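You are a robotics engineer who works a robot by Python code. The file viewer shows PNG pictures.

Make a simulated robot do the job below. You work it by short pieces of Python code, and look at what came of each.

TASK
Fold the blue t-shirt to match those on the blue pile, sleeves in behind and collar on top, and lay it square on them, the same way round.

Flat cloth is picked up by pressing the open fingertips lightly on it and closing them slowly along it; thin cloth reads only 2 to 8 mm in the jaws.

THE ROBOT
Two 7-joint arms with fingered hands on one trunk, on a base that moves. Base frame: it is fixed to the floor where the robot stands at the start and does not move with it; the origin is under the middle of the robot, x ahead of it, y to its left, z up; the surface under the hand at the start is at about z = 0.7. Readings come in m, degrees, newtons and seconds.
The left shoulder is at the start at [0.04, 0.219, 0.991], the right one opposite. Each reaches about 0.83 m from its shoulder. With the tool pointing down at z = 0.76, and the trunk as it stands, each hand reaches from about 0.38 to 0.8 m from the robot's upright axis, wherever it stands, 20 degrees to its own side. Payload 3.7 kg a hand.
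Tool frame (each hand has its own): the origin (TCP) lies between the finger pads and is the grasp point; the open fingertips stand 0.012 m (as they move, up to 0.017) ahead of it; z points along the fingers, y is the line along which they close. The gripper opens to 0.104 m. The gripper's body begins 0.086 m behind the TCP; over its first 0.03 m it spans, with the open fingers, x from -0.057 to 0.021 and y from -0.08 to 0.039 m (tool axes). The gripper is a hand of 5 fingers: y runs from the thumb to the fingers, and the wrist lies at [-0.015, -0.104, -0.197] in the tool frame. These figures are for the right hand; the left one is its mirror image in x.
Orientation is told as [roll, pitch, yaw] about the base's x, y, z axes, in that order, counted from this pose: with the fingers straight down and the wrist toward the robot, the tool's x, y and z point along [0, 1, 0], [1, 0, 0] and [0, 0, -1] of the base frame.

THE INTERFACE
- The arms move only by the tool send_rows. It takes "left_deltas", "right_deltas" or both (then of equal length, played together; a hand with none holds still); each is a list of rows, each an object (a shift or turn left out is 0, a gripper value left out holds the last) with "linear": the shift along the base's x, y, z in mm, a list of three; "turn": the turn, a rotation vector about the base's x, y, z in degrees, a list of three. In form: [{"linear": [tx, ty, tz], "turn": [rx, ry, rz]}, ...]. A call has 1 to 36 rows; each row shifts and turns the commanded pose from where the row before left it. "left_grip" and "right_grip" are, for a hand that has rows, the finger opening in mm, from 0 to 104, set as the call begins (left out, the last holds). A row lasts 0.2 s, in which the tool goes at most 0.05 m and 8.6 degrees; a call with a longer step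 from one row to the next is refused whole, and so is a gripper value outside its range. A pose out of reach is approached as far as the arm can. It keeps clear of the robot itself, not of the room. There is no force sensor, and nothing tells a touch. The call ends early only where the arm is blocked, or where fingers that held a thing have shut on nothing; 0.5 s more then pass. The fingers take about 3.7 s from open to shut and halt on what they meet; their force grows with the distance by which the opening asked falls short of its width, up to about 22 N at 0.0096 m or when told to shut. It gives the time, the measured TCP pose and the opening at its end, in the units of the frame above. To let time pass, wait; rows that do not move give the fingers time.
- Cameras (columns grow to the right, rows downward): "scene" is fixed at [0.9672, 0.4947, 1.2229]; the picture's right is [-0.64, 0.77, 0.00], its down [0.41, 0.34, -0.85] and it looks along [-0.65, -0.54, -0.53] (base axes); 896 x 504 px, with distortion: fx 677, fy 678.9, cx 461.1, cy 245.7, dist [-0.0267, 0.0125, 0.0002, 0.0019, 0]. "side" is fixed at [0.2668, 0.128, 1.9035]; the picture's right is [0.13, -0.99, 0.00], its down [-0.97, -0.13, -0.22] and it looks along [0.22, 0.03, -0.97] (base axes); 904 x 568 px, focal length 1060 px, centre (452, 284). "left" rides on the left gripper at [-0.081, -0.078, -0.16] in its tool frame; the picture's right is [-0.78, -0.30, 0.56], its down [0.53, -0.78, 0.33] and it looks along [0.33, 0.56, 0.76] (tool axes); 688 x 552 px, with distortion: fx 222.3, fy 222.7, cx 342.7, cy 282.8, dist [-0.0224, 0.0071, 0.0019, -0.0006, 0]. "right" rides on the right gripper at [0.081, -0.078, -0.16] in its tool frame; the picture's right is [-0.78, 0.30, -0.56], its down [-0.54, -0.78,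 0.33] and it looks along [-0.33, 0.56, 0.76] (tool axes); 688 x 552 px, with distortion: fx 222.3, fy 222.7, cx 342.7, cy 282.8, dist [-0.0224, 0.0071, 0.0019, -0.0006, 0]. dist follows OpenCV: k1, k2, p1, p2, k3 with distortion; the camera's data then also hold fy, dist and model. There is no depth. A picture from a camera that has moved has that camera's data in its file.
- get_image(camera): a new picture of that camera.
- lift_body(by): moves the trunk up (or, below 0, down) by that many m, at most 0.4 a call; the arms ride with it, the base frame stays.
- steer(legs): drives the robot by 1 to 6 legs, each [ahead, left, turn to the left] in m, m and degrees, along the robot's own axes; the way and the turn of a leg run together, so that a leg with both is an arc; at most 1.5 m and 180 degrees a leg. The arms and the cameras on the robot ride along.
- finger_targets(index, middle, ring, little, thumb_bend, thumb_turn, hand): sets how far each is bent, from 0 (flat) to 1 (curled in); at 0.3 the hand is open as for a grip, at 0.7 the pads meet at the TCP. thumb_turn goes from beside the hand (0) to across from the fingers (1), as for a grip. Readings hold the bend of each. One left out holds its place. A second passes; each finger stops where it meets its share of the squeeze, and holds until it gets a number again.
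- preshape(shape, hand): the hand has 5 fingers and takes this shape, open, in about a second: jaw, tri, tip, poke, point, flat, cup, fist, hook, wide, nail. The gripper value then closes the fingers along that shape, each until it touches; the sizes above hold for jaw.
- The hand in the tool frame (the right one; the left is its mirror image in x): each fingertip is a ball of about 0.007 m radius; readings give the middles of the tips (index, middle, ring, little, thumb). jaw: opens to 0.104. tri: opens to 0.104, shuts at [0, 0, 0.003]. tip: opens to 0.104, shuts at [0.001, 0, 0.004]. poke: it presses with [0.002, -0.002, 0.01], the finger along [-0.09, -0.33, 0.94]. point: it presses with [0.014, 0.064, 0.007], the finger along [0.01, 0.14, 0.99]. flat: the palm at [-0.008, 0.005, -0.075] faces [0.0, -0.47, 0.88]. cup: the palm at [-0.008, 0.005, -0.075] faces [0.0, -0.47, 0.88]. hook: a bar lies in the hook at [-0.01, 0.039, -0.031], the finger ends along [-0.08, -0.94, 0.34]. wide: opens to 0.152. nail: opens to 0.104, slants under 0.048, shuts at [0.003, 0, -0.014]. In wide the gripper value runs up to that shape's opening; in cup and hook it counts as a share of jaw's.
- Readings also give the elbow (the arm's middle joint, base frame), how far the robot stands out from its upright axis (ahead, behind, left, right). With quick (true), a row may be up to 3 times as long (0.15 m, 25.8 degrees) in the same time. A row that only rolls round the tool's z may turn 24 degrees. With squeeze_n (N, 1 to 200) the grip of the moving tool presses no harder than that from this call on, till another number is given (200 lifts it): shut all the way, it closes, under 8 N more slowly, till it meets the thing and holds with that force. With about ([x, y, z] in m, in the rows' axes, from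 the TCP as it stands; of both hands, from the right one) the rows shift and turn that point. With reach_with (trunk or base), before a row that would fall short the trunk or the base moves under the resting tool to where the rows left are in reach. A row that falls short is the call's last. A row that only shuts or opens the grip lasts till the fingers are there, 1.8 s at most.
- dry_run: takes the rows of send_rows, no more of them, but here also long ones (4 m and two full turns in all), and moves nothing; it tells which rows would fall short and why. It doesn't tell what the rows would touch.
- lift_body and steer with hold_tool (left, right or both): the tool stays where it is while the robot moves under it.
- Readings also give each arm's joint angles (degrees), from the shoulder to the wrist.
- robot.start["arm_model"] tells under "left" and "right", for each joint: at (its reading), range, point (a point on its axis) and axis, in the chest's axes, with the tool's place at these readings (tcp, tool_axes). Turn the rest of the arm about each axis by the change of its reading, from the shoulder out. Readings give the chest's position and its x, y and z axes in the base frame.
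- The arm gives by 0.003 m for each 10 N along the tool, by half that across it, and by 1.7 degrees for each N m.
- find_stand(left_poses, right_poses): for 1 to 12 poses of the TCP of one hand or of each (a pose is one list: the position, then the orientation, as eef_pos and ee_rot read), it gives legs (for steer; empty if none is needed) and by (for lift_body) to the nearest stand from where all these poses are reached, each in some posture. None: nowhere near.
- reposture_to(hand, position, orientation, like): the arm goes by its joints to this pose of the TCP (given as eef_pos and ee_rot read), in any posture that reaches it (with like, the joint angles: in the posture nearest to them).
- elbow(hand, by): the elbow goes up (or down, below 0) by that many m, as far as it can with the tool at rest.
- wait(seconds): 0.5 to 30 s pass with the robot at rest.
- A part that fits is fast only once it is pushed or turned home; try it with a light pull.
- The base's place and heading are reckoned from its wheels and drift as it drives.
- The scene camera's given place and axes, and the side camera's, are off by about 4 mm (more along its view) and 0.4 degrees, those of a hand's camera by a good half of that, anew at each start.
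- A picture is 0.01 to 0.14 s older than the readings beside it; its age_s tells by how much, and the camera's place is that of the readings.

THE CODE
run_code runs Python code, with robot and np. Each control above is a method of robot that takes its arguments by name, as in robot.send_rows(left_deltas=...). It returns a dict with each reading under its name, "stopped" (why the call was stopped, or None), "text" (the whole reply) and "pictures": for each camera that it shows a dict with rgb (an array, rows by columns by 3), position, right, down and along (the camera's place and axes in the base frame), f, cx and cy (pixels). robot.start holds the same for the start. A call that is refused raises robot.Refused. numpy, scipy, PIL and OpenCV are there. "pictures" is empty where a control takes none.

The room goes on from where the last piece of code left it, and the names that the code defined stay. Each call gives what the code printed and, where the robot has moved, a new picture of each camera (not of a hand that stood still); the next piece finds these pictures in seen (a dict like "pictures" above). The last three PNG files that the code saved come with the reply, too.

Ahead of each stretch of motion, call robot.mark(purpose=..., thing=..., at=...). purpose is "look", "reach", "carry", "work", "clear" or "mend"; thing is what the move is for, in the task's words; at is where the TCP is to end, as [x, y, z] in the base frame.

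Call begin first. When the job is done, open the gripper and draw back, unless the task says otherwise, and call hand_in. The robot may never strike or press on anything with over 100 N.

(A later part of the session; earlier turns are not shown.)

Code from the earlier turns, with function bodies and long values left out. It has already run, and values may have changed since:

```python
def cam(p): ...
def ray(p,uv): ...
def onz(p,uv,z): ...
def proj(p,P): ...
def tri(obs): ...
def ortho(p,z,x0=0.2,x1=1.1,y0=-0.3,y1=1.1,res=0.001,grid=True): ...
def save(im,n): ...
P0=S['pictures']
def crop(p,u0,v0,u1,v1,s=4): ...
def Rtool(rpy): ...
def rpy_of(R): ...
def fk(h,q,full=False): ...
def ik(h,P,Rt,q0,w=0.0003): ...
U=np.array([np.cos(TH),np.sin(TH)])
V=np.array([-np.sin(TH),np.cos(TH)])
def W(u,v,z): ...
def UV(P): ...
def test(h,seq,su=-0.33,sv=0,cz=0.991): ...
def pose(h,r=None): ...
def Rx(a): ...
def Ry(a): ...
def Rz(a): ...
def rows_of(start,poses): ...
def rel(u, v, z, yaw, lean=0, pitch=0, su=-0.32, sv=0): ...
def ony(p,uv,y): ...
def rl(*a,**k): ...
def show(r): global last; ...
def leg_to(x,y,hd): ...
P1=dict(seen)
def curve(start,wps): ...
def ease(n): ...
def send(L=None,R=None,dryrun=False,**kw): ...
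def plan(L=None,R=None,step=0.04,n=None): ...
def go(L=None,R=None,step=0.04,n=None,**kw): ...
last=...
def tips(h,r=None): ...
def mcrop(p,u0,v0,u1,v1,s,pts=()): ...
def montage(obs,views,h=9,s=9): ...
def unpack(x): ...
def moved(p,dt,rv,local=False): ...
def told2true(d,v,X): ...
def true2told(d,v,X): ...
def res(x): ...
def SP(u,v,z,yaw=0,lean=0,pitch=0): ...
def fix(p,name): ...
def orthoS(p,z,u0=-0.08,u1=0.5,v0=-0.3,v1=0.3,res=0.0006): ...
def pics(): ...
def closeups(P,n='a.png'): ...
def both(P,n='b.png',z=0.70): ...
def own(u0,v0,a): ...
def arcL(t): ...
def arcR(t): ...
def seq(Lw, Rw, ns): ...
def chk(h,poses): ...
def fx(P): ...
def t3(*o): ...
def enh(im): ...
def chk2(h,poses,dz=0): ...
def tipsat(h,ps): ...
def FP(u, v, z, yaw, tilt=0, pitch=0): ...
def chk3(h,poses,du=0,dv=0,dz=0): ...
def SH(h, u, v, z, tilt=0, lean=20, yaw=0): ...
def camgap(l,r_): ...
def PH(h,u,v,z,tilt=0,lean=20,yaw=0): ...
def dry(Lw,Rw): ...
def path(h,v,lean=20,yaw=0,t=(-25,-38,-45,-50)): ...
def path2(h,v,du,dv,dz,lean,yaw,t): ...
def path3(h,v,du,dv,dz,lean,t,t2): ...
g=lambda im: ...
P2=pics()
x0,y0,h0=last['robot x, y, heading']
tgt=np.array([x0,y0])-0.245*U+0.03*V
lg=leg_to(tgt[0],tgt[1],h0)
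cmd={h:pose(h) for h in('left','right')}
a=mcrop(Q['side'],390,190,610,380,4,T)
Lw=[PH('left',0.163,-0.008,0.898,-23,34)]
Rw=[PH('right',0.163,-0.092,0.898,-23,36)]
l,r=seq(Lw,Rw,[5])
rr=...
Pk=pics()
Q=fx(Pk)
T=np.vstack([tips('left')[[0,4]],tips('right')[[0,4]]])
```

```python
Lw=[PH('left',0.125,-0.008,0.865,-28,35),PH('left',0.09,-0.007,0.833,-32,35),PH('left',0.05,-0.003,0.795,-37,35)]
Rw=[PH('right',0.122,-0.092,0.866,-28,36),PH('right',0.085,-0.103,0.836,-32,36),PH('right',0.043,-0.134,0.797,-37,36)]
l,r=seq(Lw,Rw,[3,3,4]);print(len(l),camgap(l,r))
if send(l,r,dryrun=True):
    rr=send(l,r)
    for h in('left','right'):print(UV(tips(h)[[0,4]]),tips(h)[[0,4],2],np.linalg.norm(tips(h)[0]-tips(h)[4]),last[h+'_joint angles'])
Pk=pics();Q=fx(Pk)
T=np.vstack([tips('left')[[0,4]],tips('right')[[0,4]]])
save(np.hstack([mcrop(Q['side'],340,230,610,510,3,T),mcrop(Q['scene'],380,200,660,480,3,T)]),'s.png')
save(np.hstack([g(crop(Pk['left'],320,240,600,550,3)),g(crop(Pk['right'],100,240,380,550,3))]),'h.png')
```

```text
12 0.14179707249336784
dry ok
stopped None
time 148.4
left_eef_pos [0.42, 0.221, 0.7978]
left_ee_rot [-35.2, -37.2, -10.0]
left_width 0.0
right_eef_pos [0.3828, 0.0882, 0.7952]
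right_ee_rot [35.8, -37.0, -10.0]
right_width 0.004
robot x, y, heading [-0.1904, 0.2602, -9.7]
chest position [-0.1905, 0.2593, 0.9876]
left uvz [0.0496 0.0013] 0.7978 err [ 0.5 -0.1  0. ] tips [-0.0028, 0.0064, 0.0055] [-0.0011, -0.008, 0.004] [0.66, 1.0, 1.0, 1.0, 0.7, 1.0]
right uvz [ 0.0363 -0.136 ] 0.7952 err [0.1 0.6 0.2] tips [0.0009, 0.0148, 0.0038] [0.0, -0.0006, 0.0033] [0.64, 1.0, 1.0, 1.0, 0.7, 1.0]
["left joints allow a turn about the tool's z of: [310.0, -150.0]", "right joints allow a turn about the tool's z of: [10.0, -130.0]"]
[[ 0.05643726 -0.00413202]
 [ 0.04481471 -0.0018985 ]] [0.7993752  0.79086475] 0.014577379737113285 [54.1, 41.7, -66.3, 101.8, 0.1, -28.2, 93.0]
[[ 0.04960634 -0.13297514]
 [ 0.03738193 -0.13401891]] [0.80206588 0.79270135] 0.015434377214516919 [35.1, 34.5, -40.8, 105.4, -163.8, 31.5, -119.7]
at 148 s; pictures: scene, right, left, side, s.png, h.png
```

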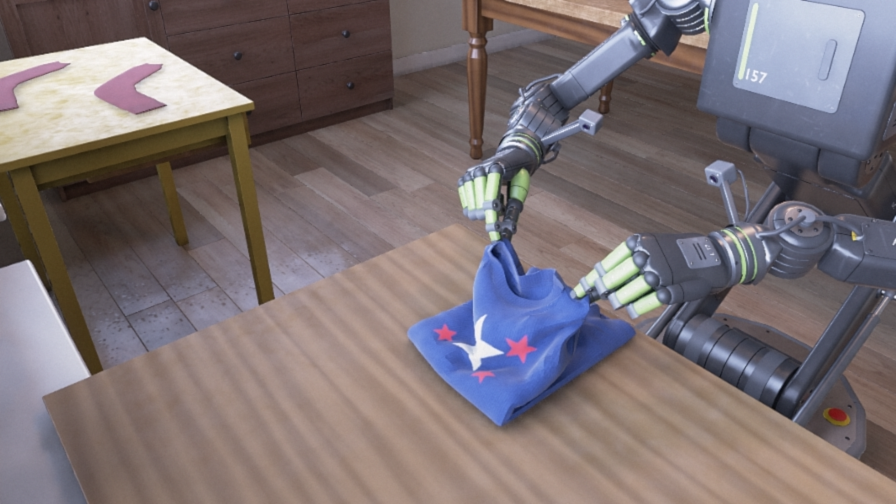

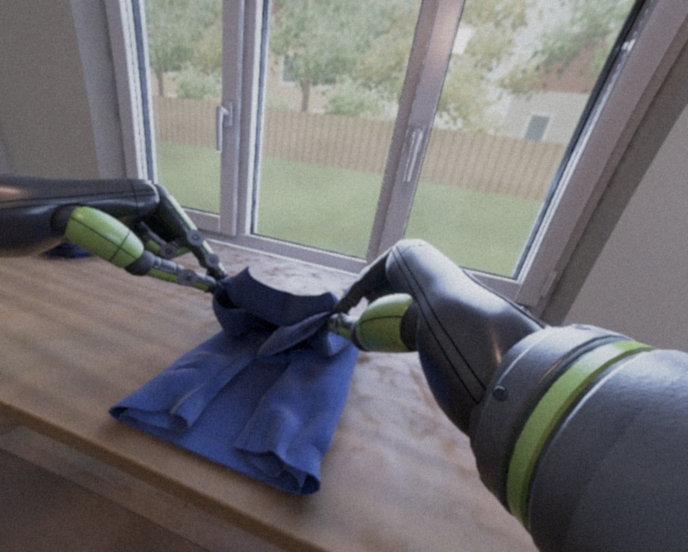

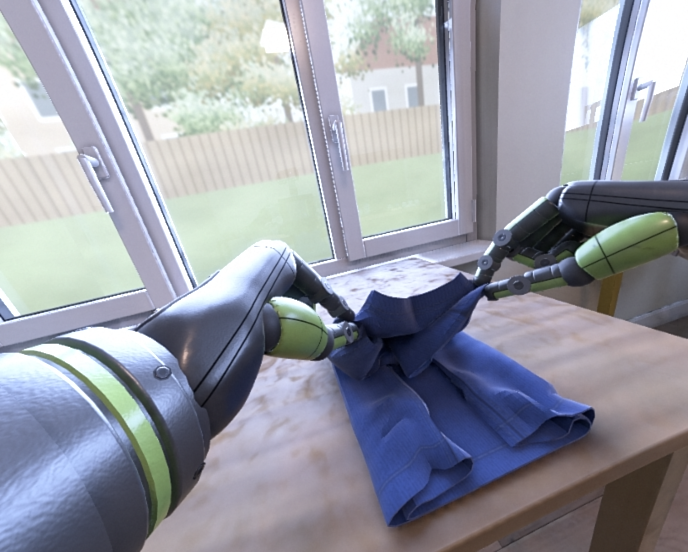

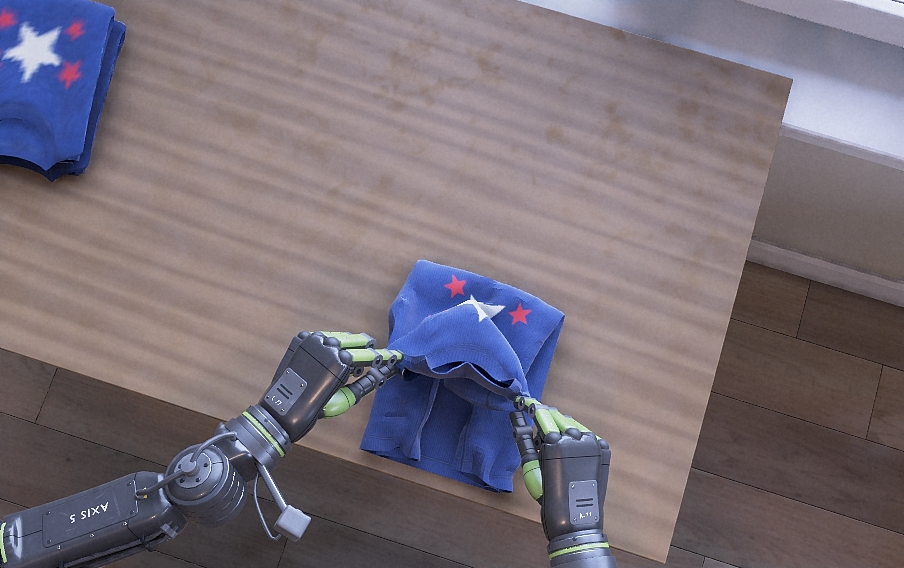

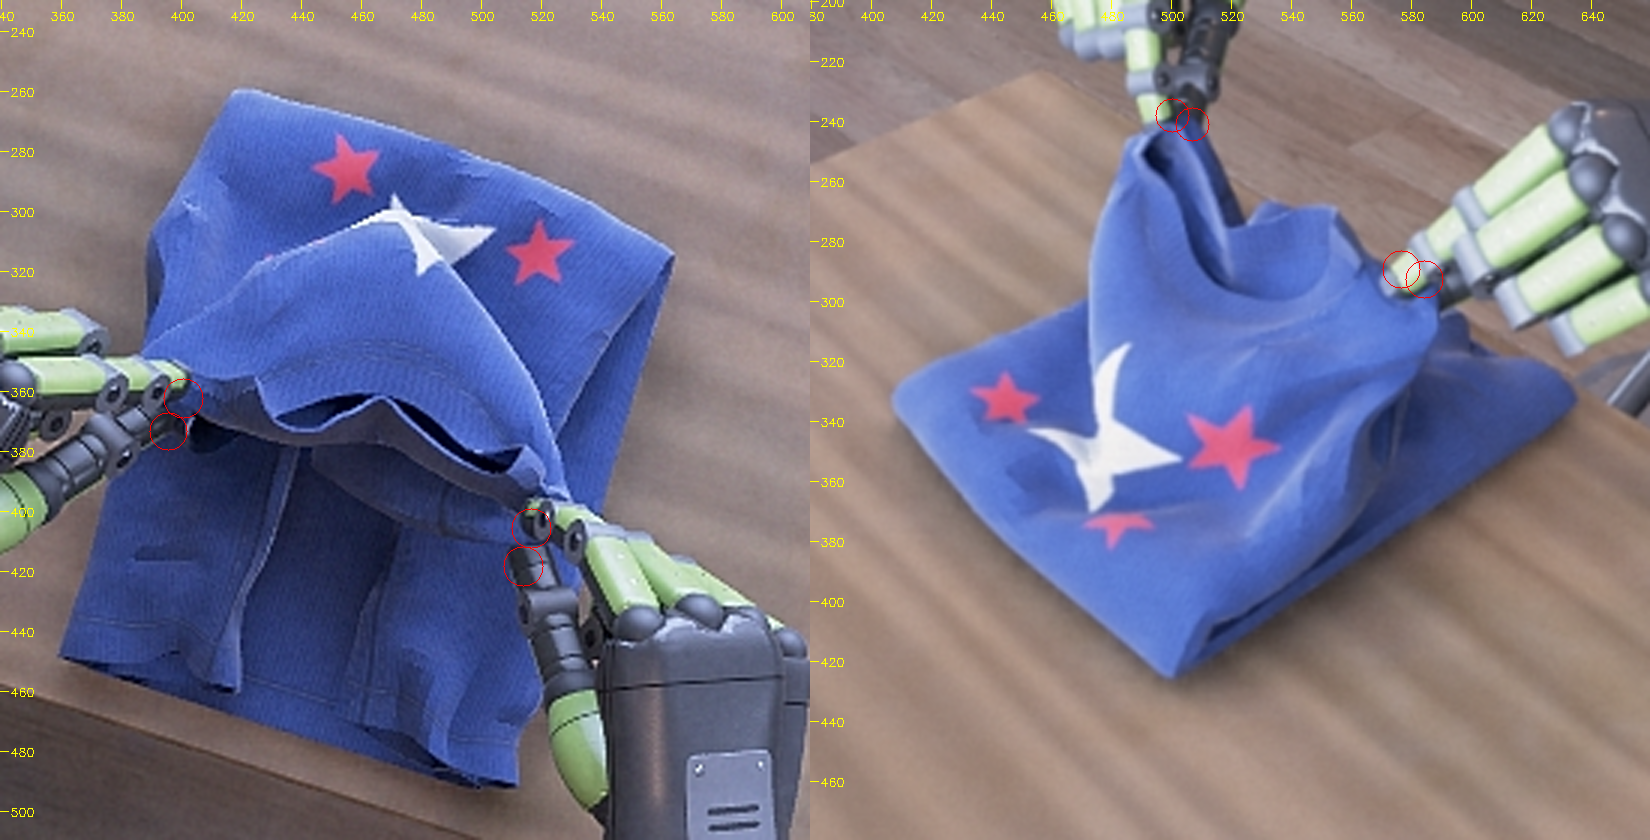

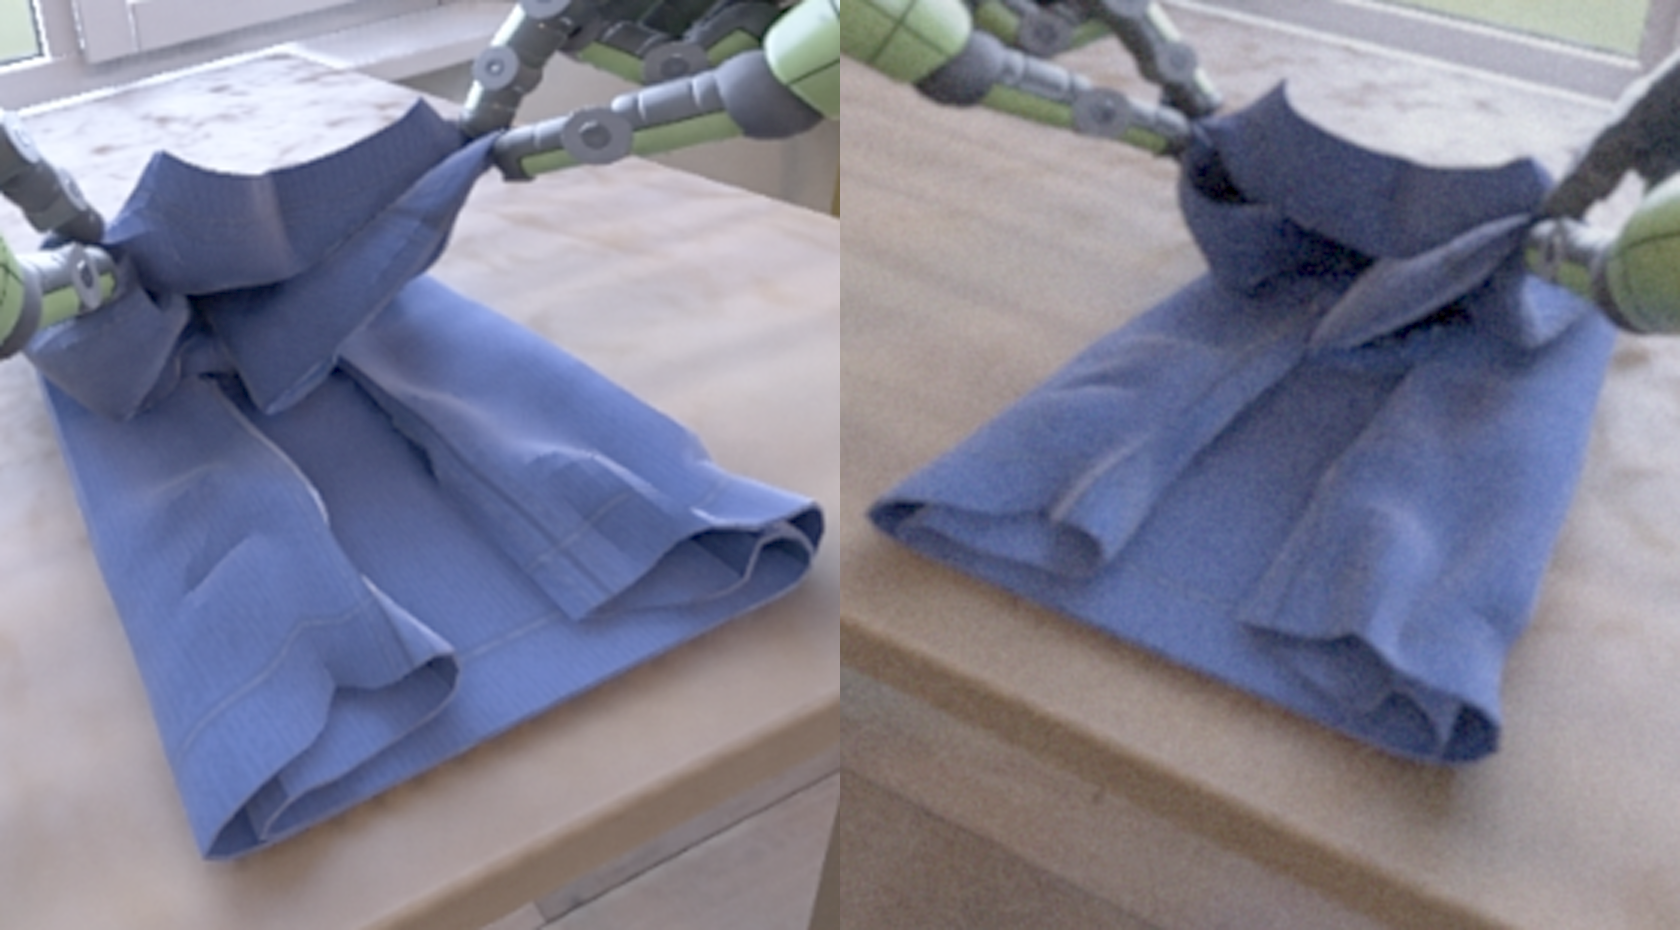

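```python
for px in[(418,260),(565,313),(360,449),(512,492)]:print(UV(onz(Q['side'],px,0.705)))
Lw=[PH('left',0.02,0.000,0.768,-41,35),PH('left',-0.008,0.000,0.742,-44,35)]
Rw=[PH('right',0.012,-0.141,0.769,-41,37),PH('right',-0.016,-0.143,0.742,-44,38)]
l,r=seq(Lw,Rw,[3,3]);print(len(l),camgap(l,r))
if send(l,r,dryrun=True):
    rr=send(l,r)
    for h in('left','right'):print(UV(tips(h)[[0,4]]),tips(h)[[0,4],2],np.linalg.norm(tips(h)[0]-tips(h)[4]),last[h+'_joint angles'])
Pk=pics();Q=fx(Pk)
T=np.vstack([tips('left')[[0,4]],tips('right')[[0,4]]])
save(np.hstack([orthoS(Q['side'],0.715,-0.10,0.22,-0.22,0.08,0.00038)[:840],mcrop(Q['scene'],380,200,660,480,3,T)]),'s.png')
save(np.hstack([g(crop(Pk['left'],320,240,600,550,3)),g(crop(Pk['right'],100,240,380,550,3))]),'h.png')
```

```text
[[0.18851907 0.02379754]]
[[ 0.18005671 -0.15654991]]
[[-0.03788639  0.01786525]]
[[-0.0313623  -0.15757875]]
8 0.19433453919814736
dry ok
stopped None
time 151.0
left_eef_pos [0.3629, 0.2347, 0.7438]
left_ee_rot [-34.8, -44.2, -10.0]
left_width 0.0
right_eef_pos [0.3233, 0.0896, 0.7389]
right_ee_rot [37.9, -44.0, -10.2]
right_width 0.004
robot x, y, heading [-0.1904, 0.2602, -9.7]
chest position [-0.1911, 0.2592, 0.9877]
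left uvz [-0.009   0.0048] 0.7438 err [ 0.3  0.5 -0.8] tips [-0.0034, 0.0068, 0.0054] [-0.0011, -0.008, 0.004] [0.66, 1.0, 1.0, 1.0, 0.7, 1.0]
right uvz [-0.0226 -0.145 ] 0.7389 err [-0.1  0.7 -0.2] tips [0.0009, 0.0148, 0.0038] [0.0, -0.0006, 0.0033] [0.64, 1.0, 1.0, 1.0, 0.7, 1.0]
["left joints allow a turn about the tool's z of: [290.0, -150.0]", "right joints allow a turn about the tool's z of: [20.0, -100.0]"]
[[-0.00240531 -0.00107353]
 [-0.0129066   0.00159579]] [0.74675291 0.73631798] 0.01504293854271825 [31.0, 41.2, -54.5, 108.3, -28.5, -25.1, 101.1]
[[-0.01021931 -0.14198435]
 [-0.02118893 -0.14298252]] [0.74742168 0.73661006] 0.01543437721451699 [10.8, 28.1, -26.1, 109.9, -163.0, 17.6, -140.1]
at 151 s; pictures: scene, right, left, side, s.png, h.png
```

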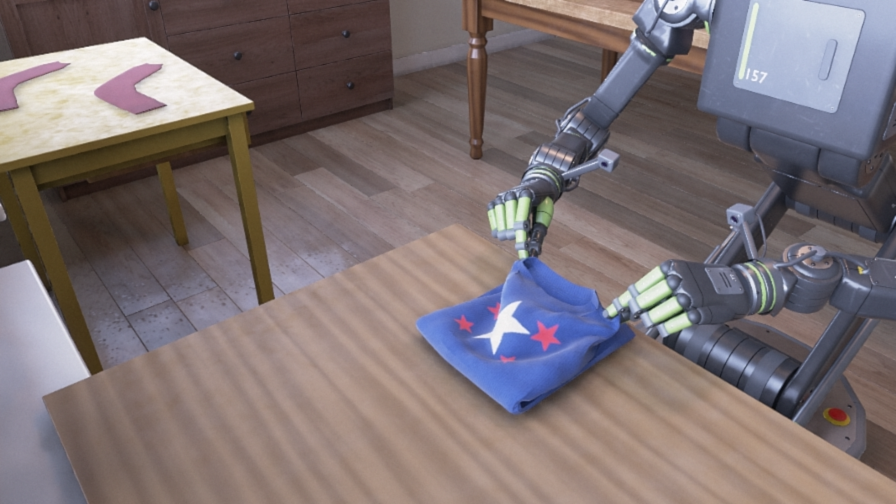

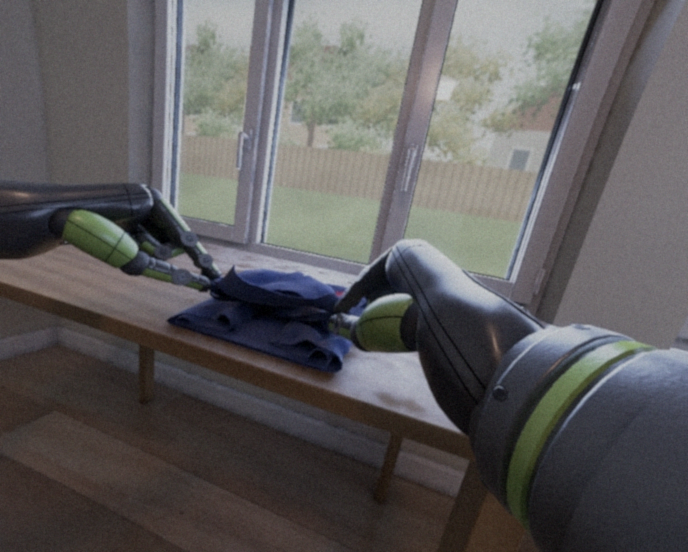

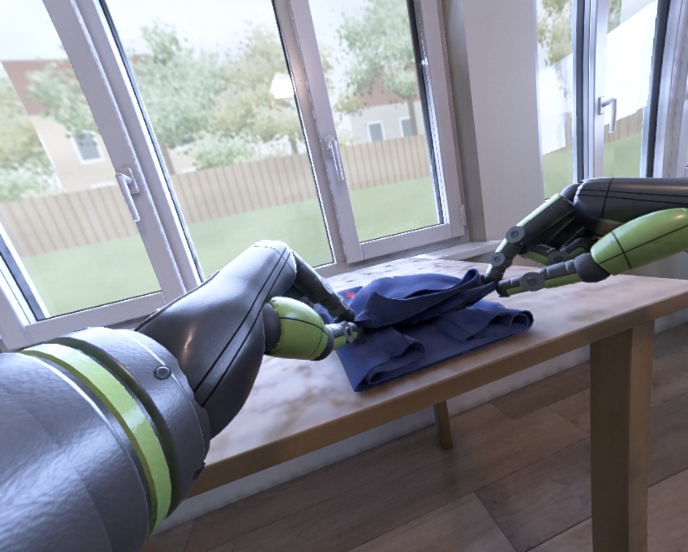

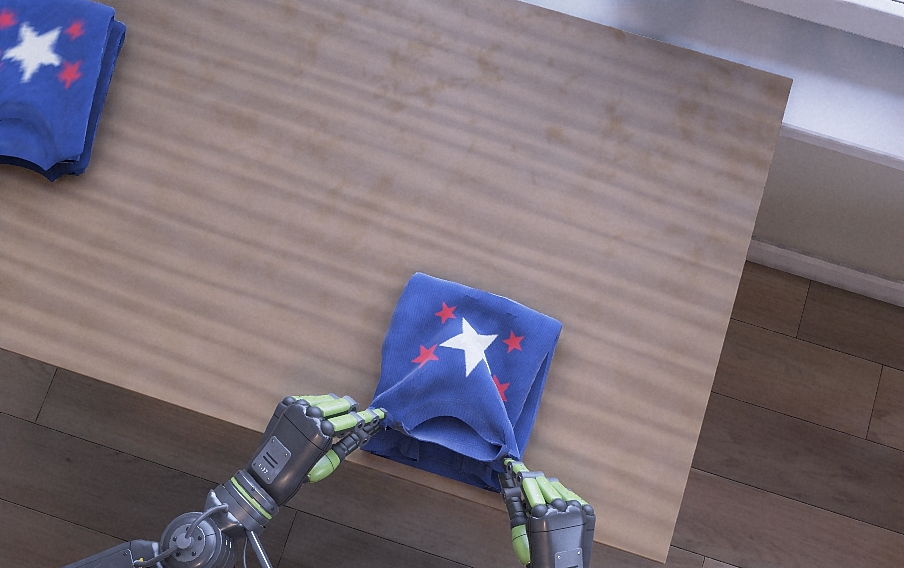

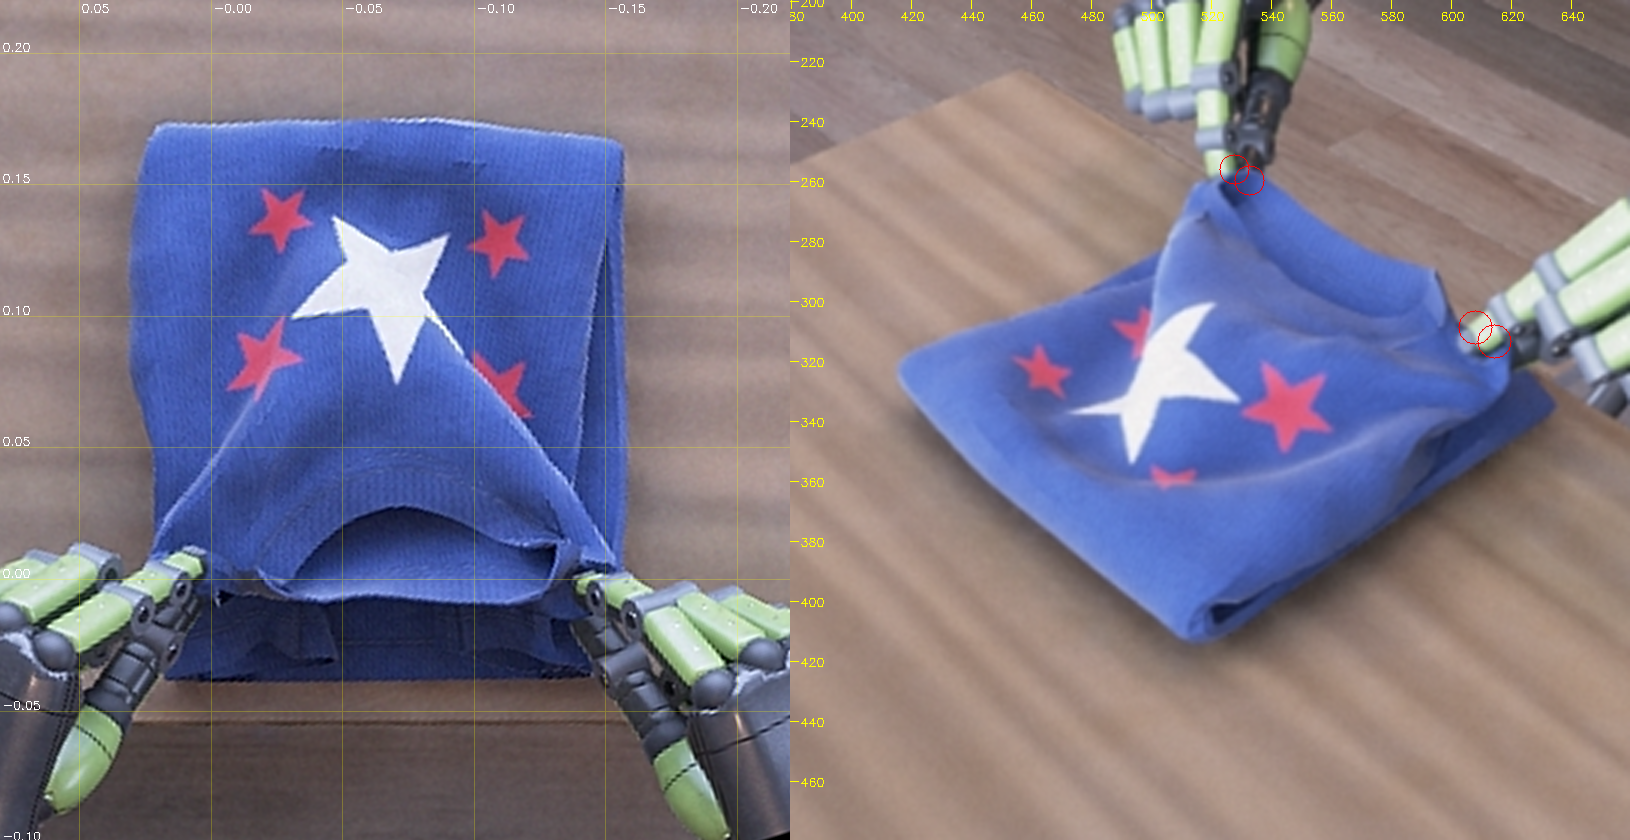

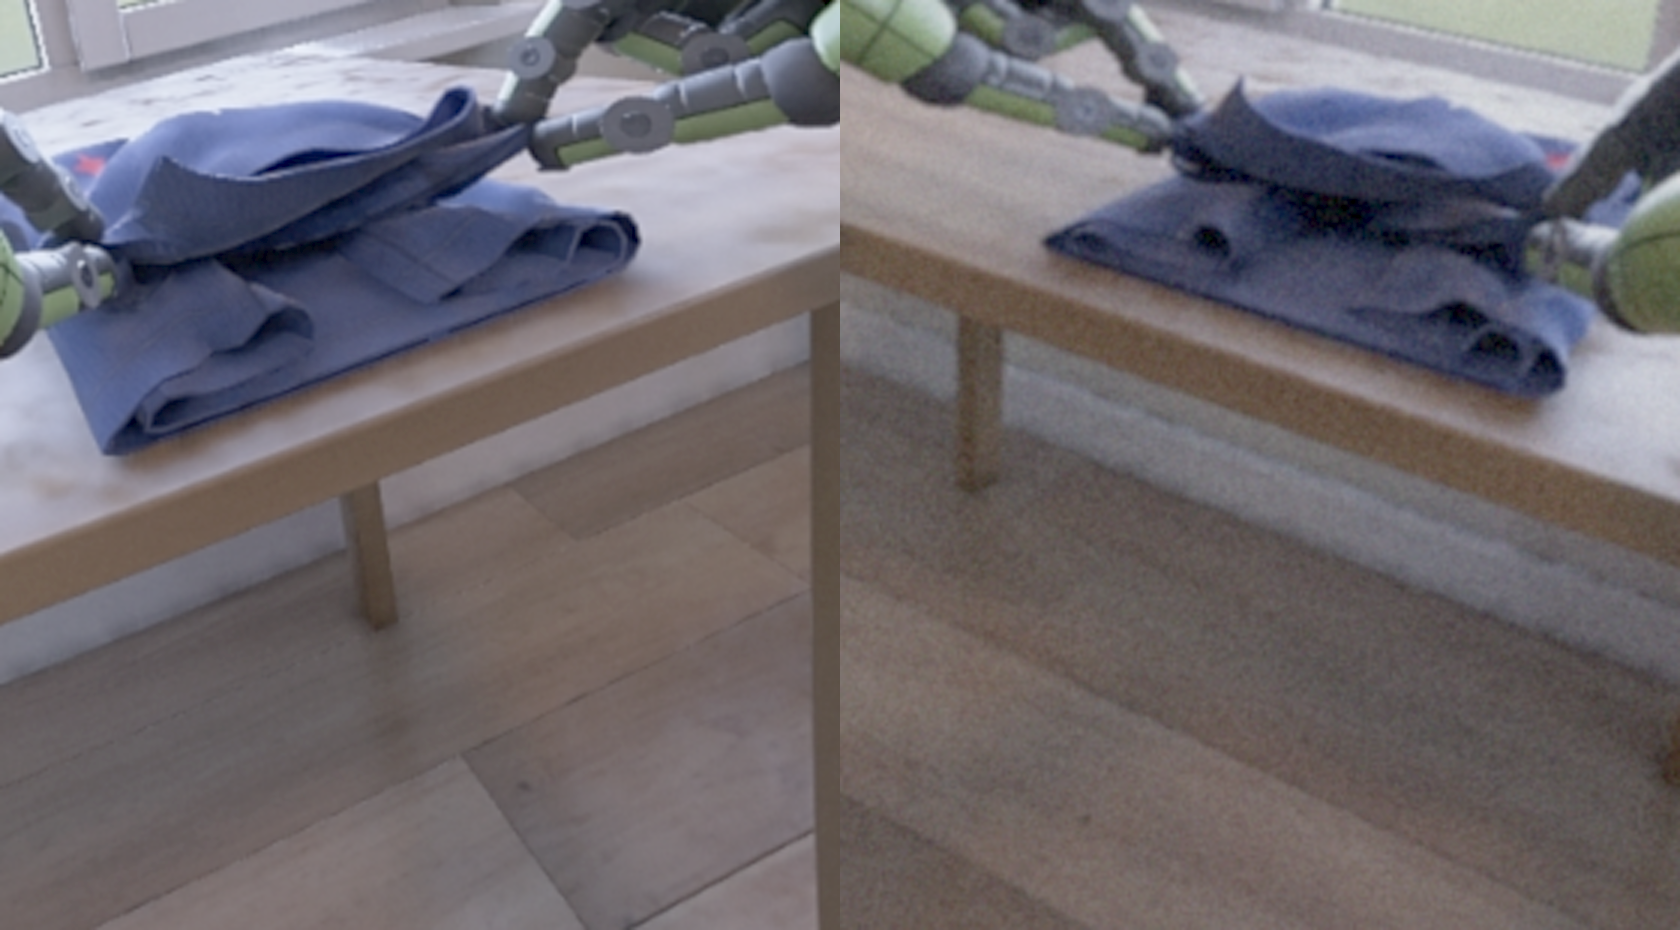

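```python
A=ortho(Q['side'],0.73,0.56,0.88,0.56,0.86,0.00038)
B=orthoS(Q['side'],0.72,-0.10,0.22,-0.22,0.08,0.00038)
n=min(len(A),len(B));save(np.hstack([A[:n],B[:n]]),'s.png')
print(type(P0),list(P0.keys()),list(P1.keys()))
save(np.hstack([P0['left']['rgb'],P1['left']['rgb']]),'h.png')
```

```text
<class 'dict'> ['scene', 'right', 'left', 'side'] ['scene', 'right', 'left', 'side']
at 151 s; pictures: s.png, h.png
```

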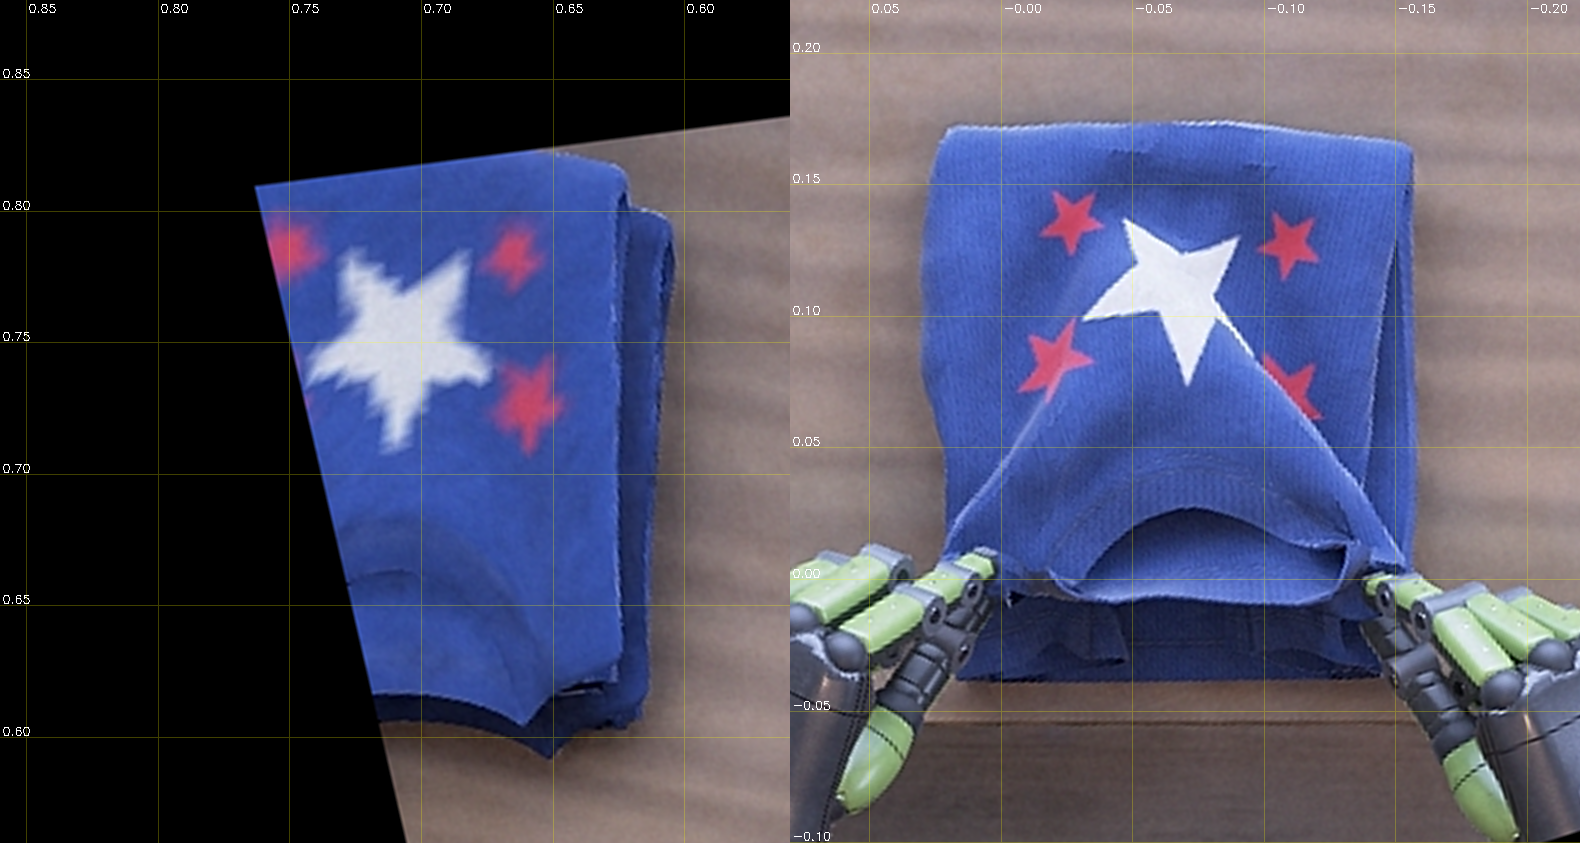

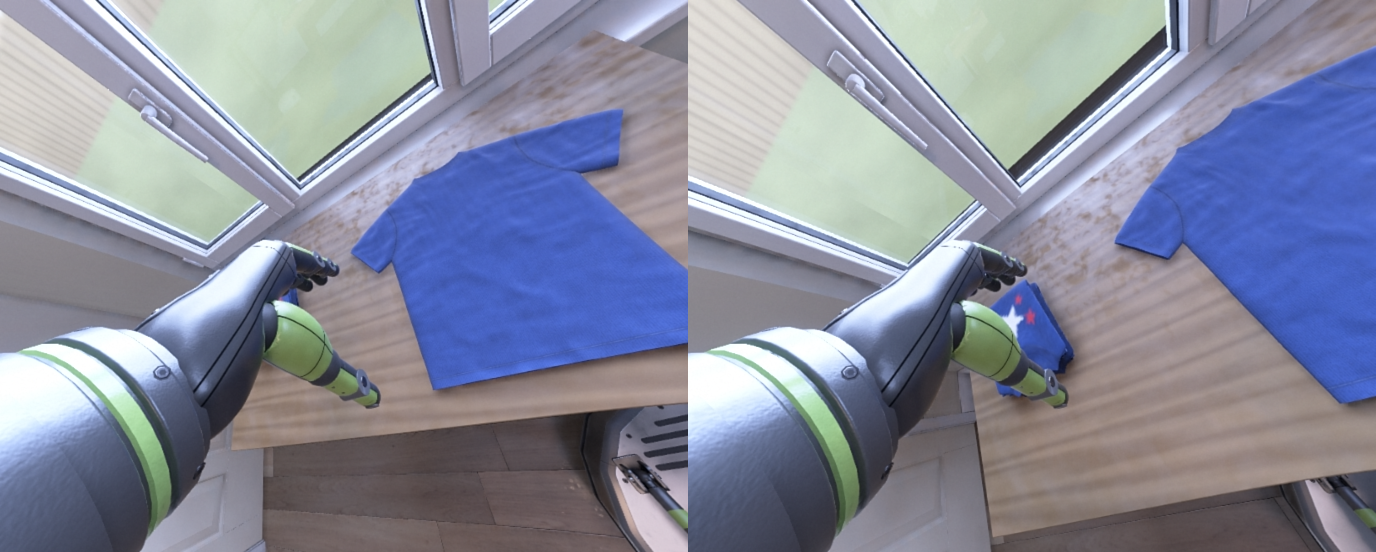

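```python
Lw=[PH('left',-0.027,-0.003,0.728,-46,35)]
Rw=[PH('right',-0.034,-0.147,0.728,-46,38)]
l,r=seq(Lw,Rw,[4]);print(len(l),camgap(l,r))
if send(l,r,dryrun=True):
    rr=send(l,r)
    for h in('left','right'):print(UV(tips(h)[[0,4]]),tips(h)[[0,4],2],np.linalg.norm(tips(h)[0]-tips(h)[4]),last[h+'_joint angles'])
def look():
    global Pk,Q
    Pk=pics();Q=fx(Pk)
    T=np.vstack([tips('left')[[0,4]],tips('right')[[0,4]]])
    save(np.hstack([orthoS(Q['side'],0.715,-0.14,0.20,-0.22,0.08,0.0004)[:840],mcrop(Q['scene'],400,190,680,470,3,T)]),'s.png')
    save(np.hstack([g(crop(Pk['left'],290,220,570,440,3)),g(crop(Pk['right'],120,220,400,440,3))]),'h.png')
look()
```

```text
6 0.2105946416610341
dry ok
stopped None
time 153.2
left_eef_pos [0.3431, 0.2352, 0.73]
left_ee_rot [-34.9, -45.9, -10.0]
left_width 0.0
right_eef_pos [0.3056, 0.0887, 0.7244]
right_ee_rot [38.0, -45.6, -10.3]
right_width 0.004
robot x, y, heading [-0.1904, 0.2602, -9.7]
chest position [-0.1914, 0.2593, 0.988]
left uvz [-0.0286  0.0018] 0.73 err [-0.2  0.6 -0.6] tips [-0.0034, 0.0068, 0.0054] [-0.0011, -0.008, 0.004] [0.66, 1.0, 1.0, 1.0, 0.7, 1.0]
right uvz [-0.0398 -0.149 ] 0.7244 err [ 0.6  0.6 -0.5] tips [0.0009, 0.0148, 0.0038] [0.0, -0.0006, 0.0033] [0.64, 1.0, 1.0, 1.0, 0.7, 1.0]
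["left joints allow a turn about the tool's z of: [280.0, -150.0]", "right joints allow a turn about the tool's z of: [30.0, -90.0]"]
[[-0.02208403 -0.00405806]
 [-0.03226777 -0.00138847]] [0.73315494 0.72240995] 0.015042938542718315 [23.9, 39.8, -50.7, 109.7, -36.6, -23.7, 103.0]
[[-0.02772847 -0.14599083]
 [-0.03839239 -0.14697065]] [0.73326678 0.72215189] 0.01543437721451697 [5.1, 26.4, -23.1, 110.5, -157.9, 13.7, -149.7]
at 154 s; pictures: scene, right, left, side, s.png, h.png
```

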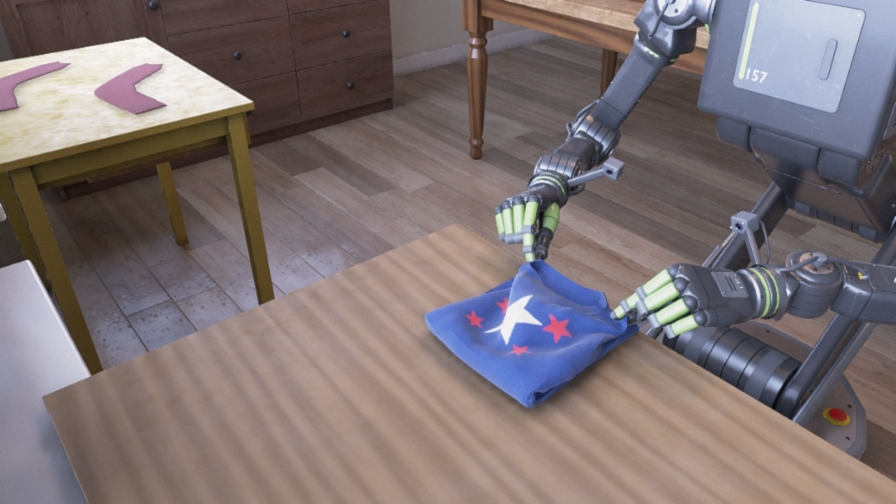

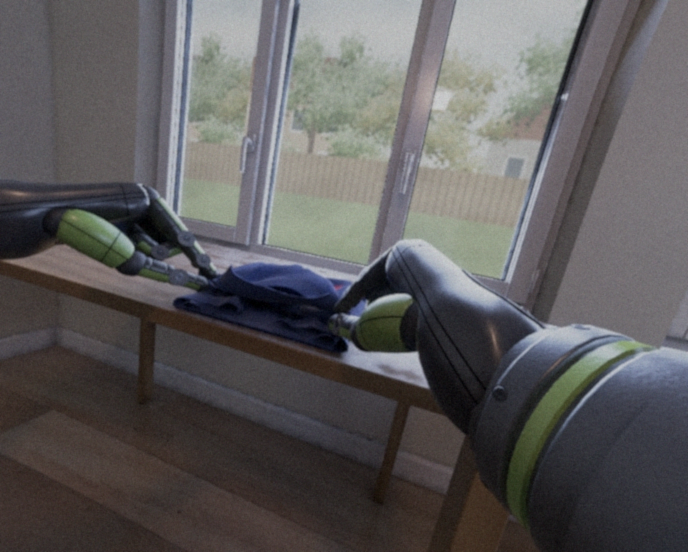

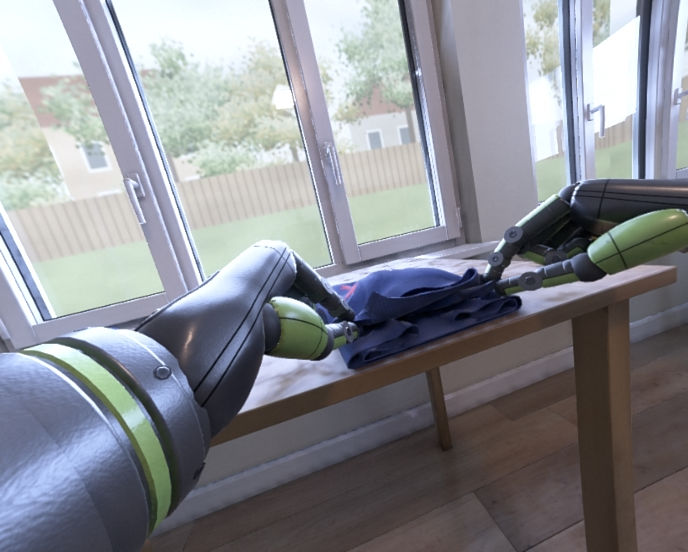

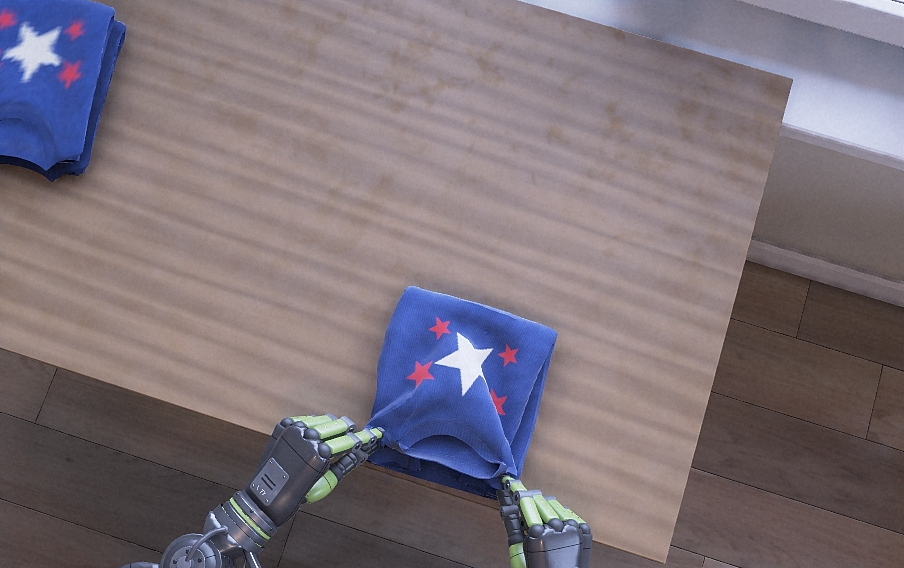

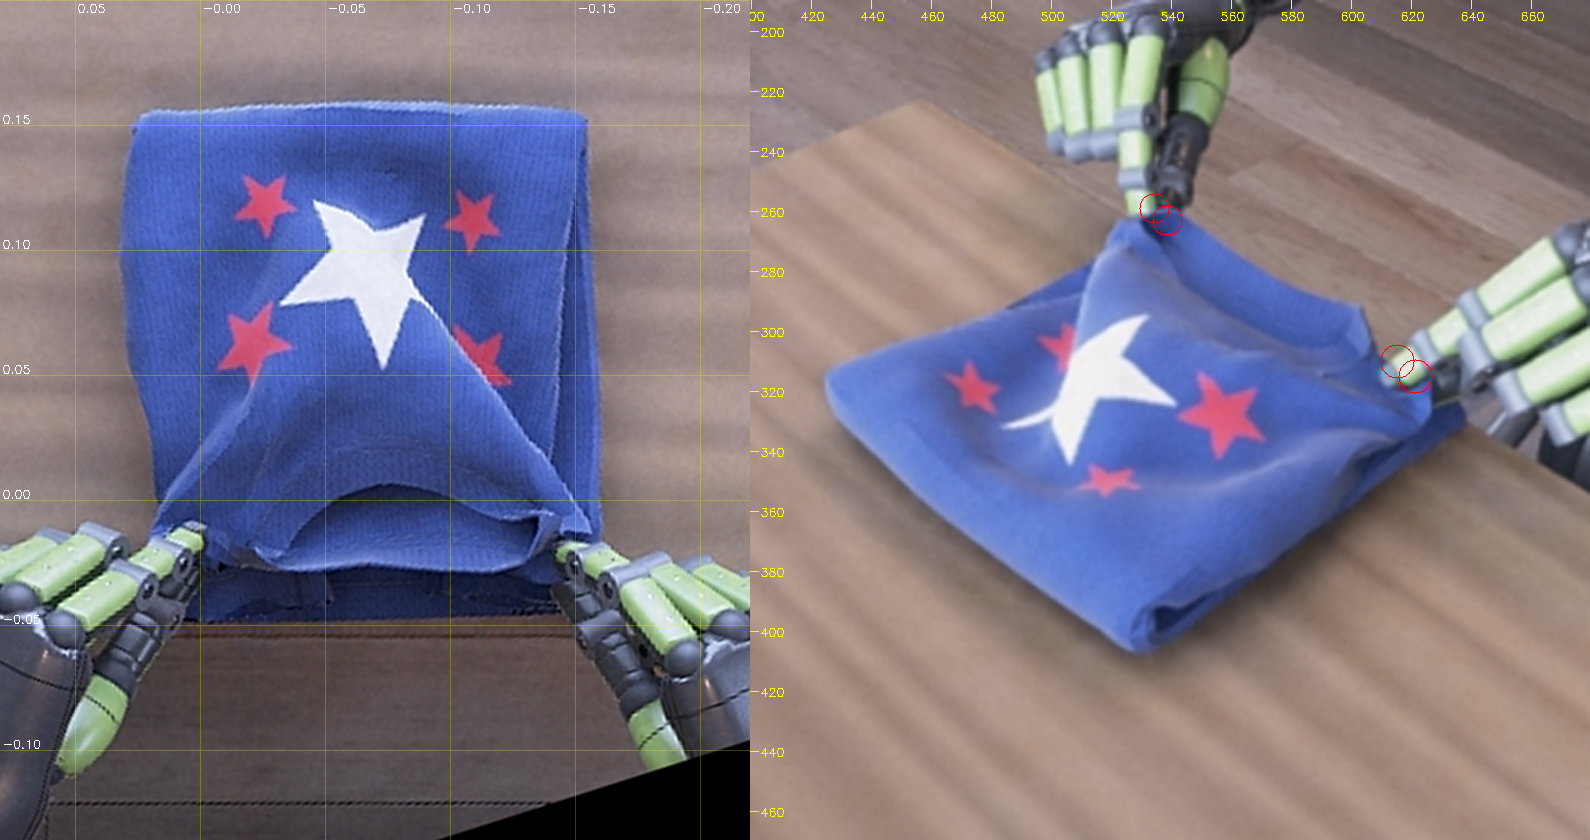

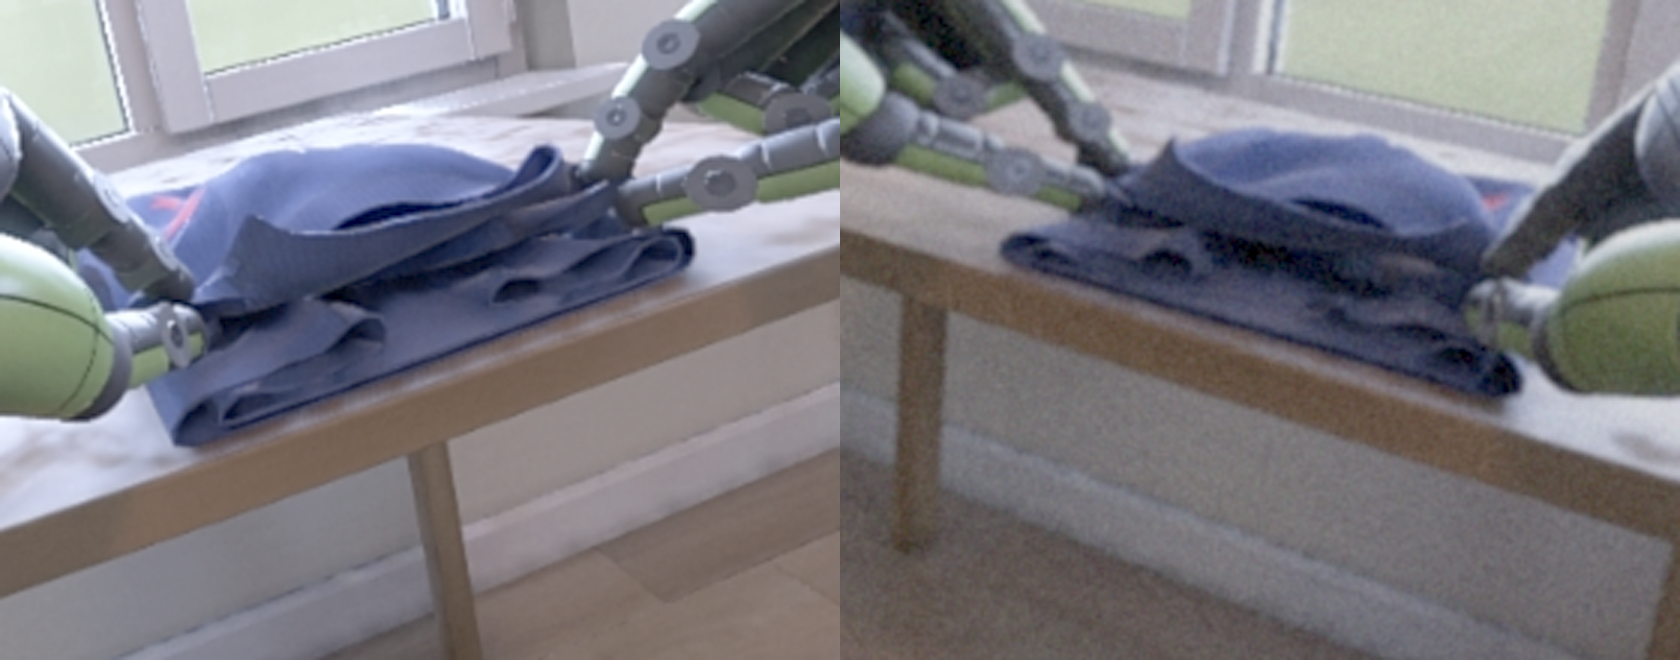

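```python
robot.mark(purpose='carry',thing='folded blue t-shirt (slide to the table edge)',at=list(W(-0.075,-0.075,0.728)))
Lw=[PH('left',-0.050,-0.003,0.731,-46,35)]
Rw=[PH('right',-0.057,-0.147,0.731,-46,38)]
l,r=seq(Lw,Rw,[4]);print(len(l),camgap(l,r))
if send(l,r,dryrun=True):
    rr=send(l,r)
    for h in('left','right'):print(UV(tips(h)[[0,4]]),tips(h)[[0,4],2],np.linalg.norm(tips(h)[0]-tips(h)[4]),last[h+'_joint angles'])
look()
```

```text
6 0.21144529300880613
dry ok
stopped None
time 155.8
left_eef_pos [0.3198, 0.2392, 0.7335]
left_ee_rot [-35.0, -45.9, -9.9]
left_width 0.0
right_eef_pos [0.2823, 0.0931, 0.7279]
right_ee_rot [38.0, -45.7, -10.3]
right_width 0.004
robot x, y, heading [-0.1904, 0.2602, -9.7]
chest position [-0.1916, 0.2594, 0.988]
left uvz [-0.0523  0.0017] 0.7335 err [-0.9  0.5 -0.1] tips [-0.0034, 0.0068, 0.0054] [-0.0011, -0.008, 0.004] [0.66, 1.0, 1.0, 1.0, 0.7, 1.0]
right uvz [-0.0635 -0.1488] 0.7279 err [-0.1  0.9  0. ] tips [0.0009, 0.0148, 0.0038] [0.0, -0.0006, 0.0033] [0.64, 1.0, 1.0, 1.0, 0.7, 1.0]
["left joints allow a turn about the tool's z of: [280.0, -130.0]", "right joints allow a turn about the tool's z of: [30.0, -80.0]"]
[[-0.04572154 -0.00419904]
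 [-0.05590656 -0.00154752]] [0.73666208 0.72591383] 0.015042938542718353 [20.7, 41.5, -50.1, 114.6, -37.2, -26.0, 102.1]
[[-0.0514545  -0.14574501]
 [-0.062099   -0.1467249 ]] [0.73678788 0.7256544 ] 0.015434377214516916 [0.6, 26.2, -21.3, 115.3, -159.4, 14.9, -149.8]
at 156 s; pictures: scene, right, left, side, s.png, h.png
```

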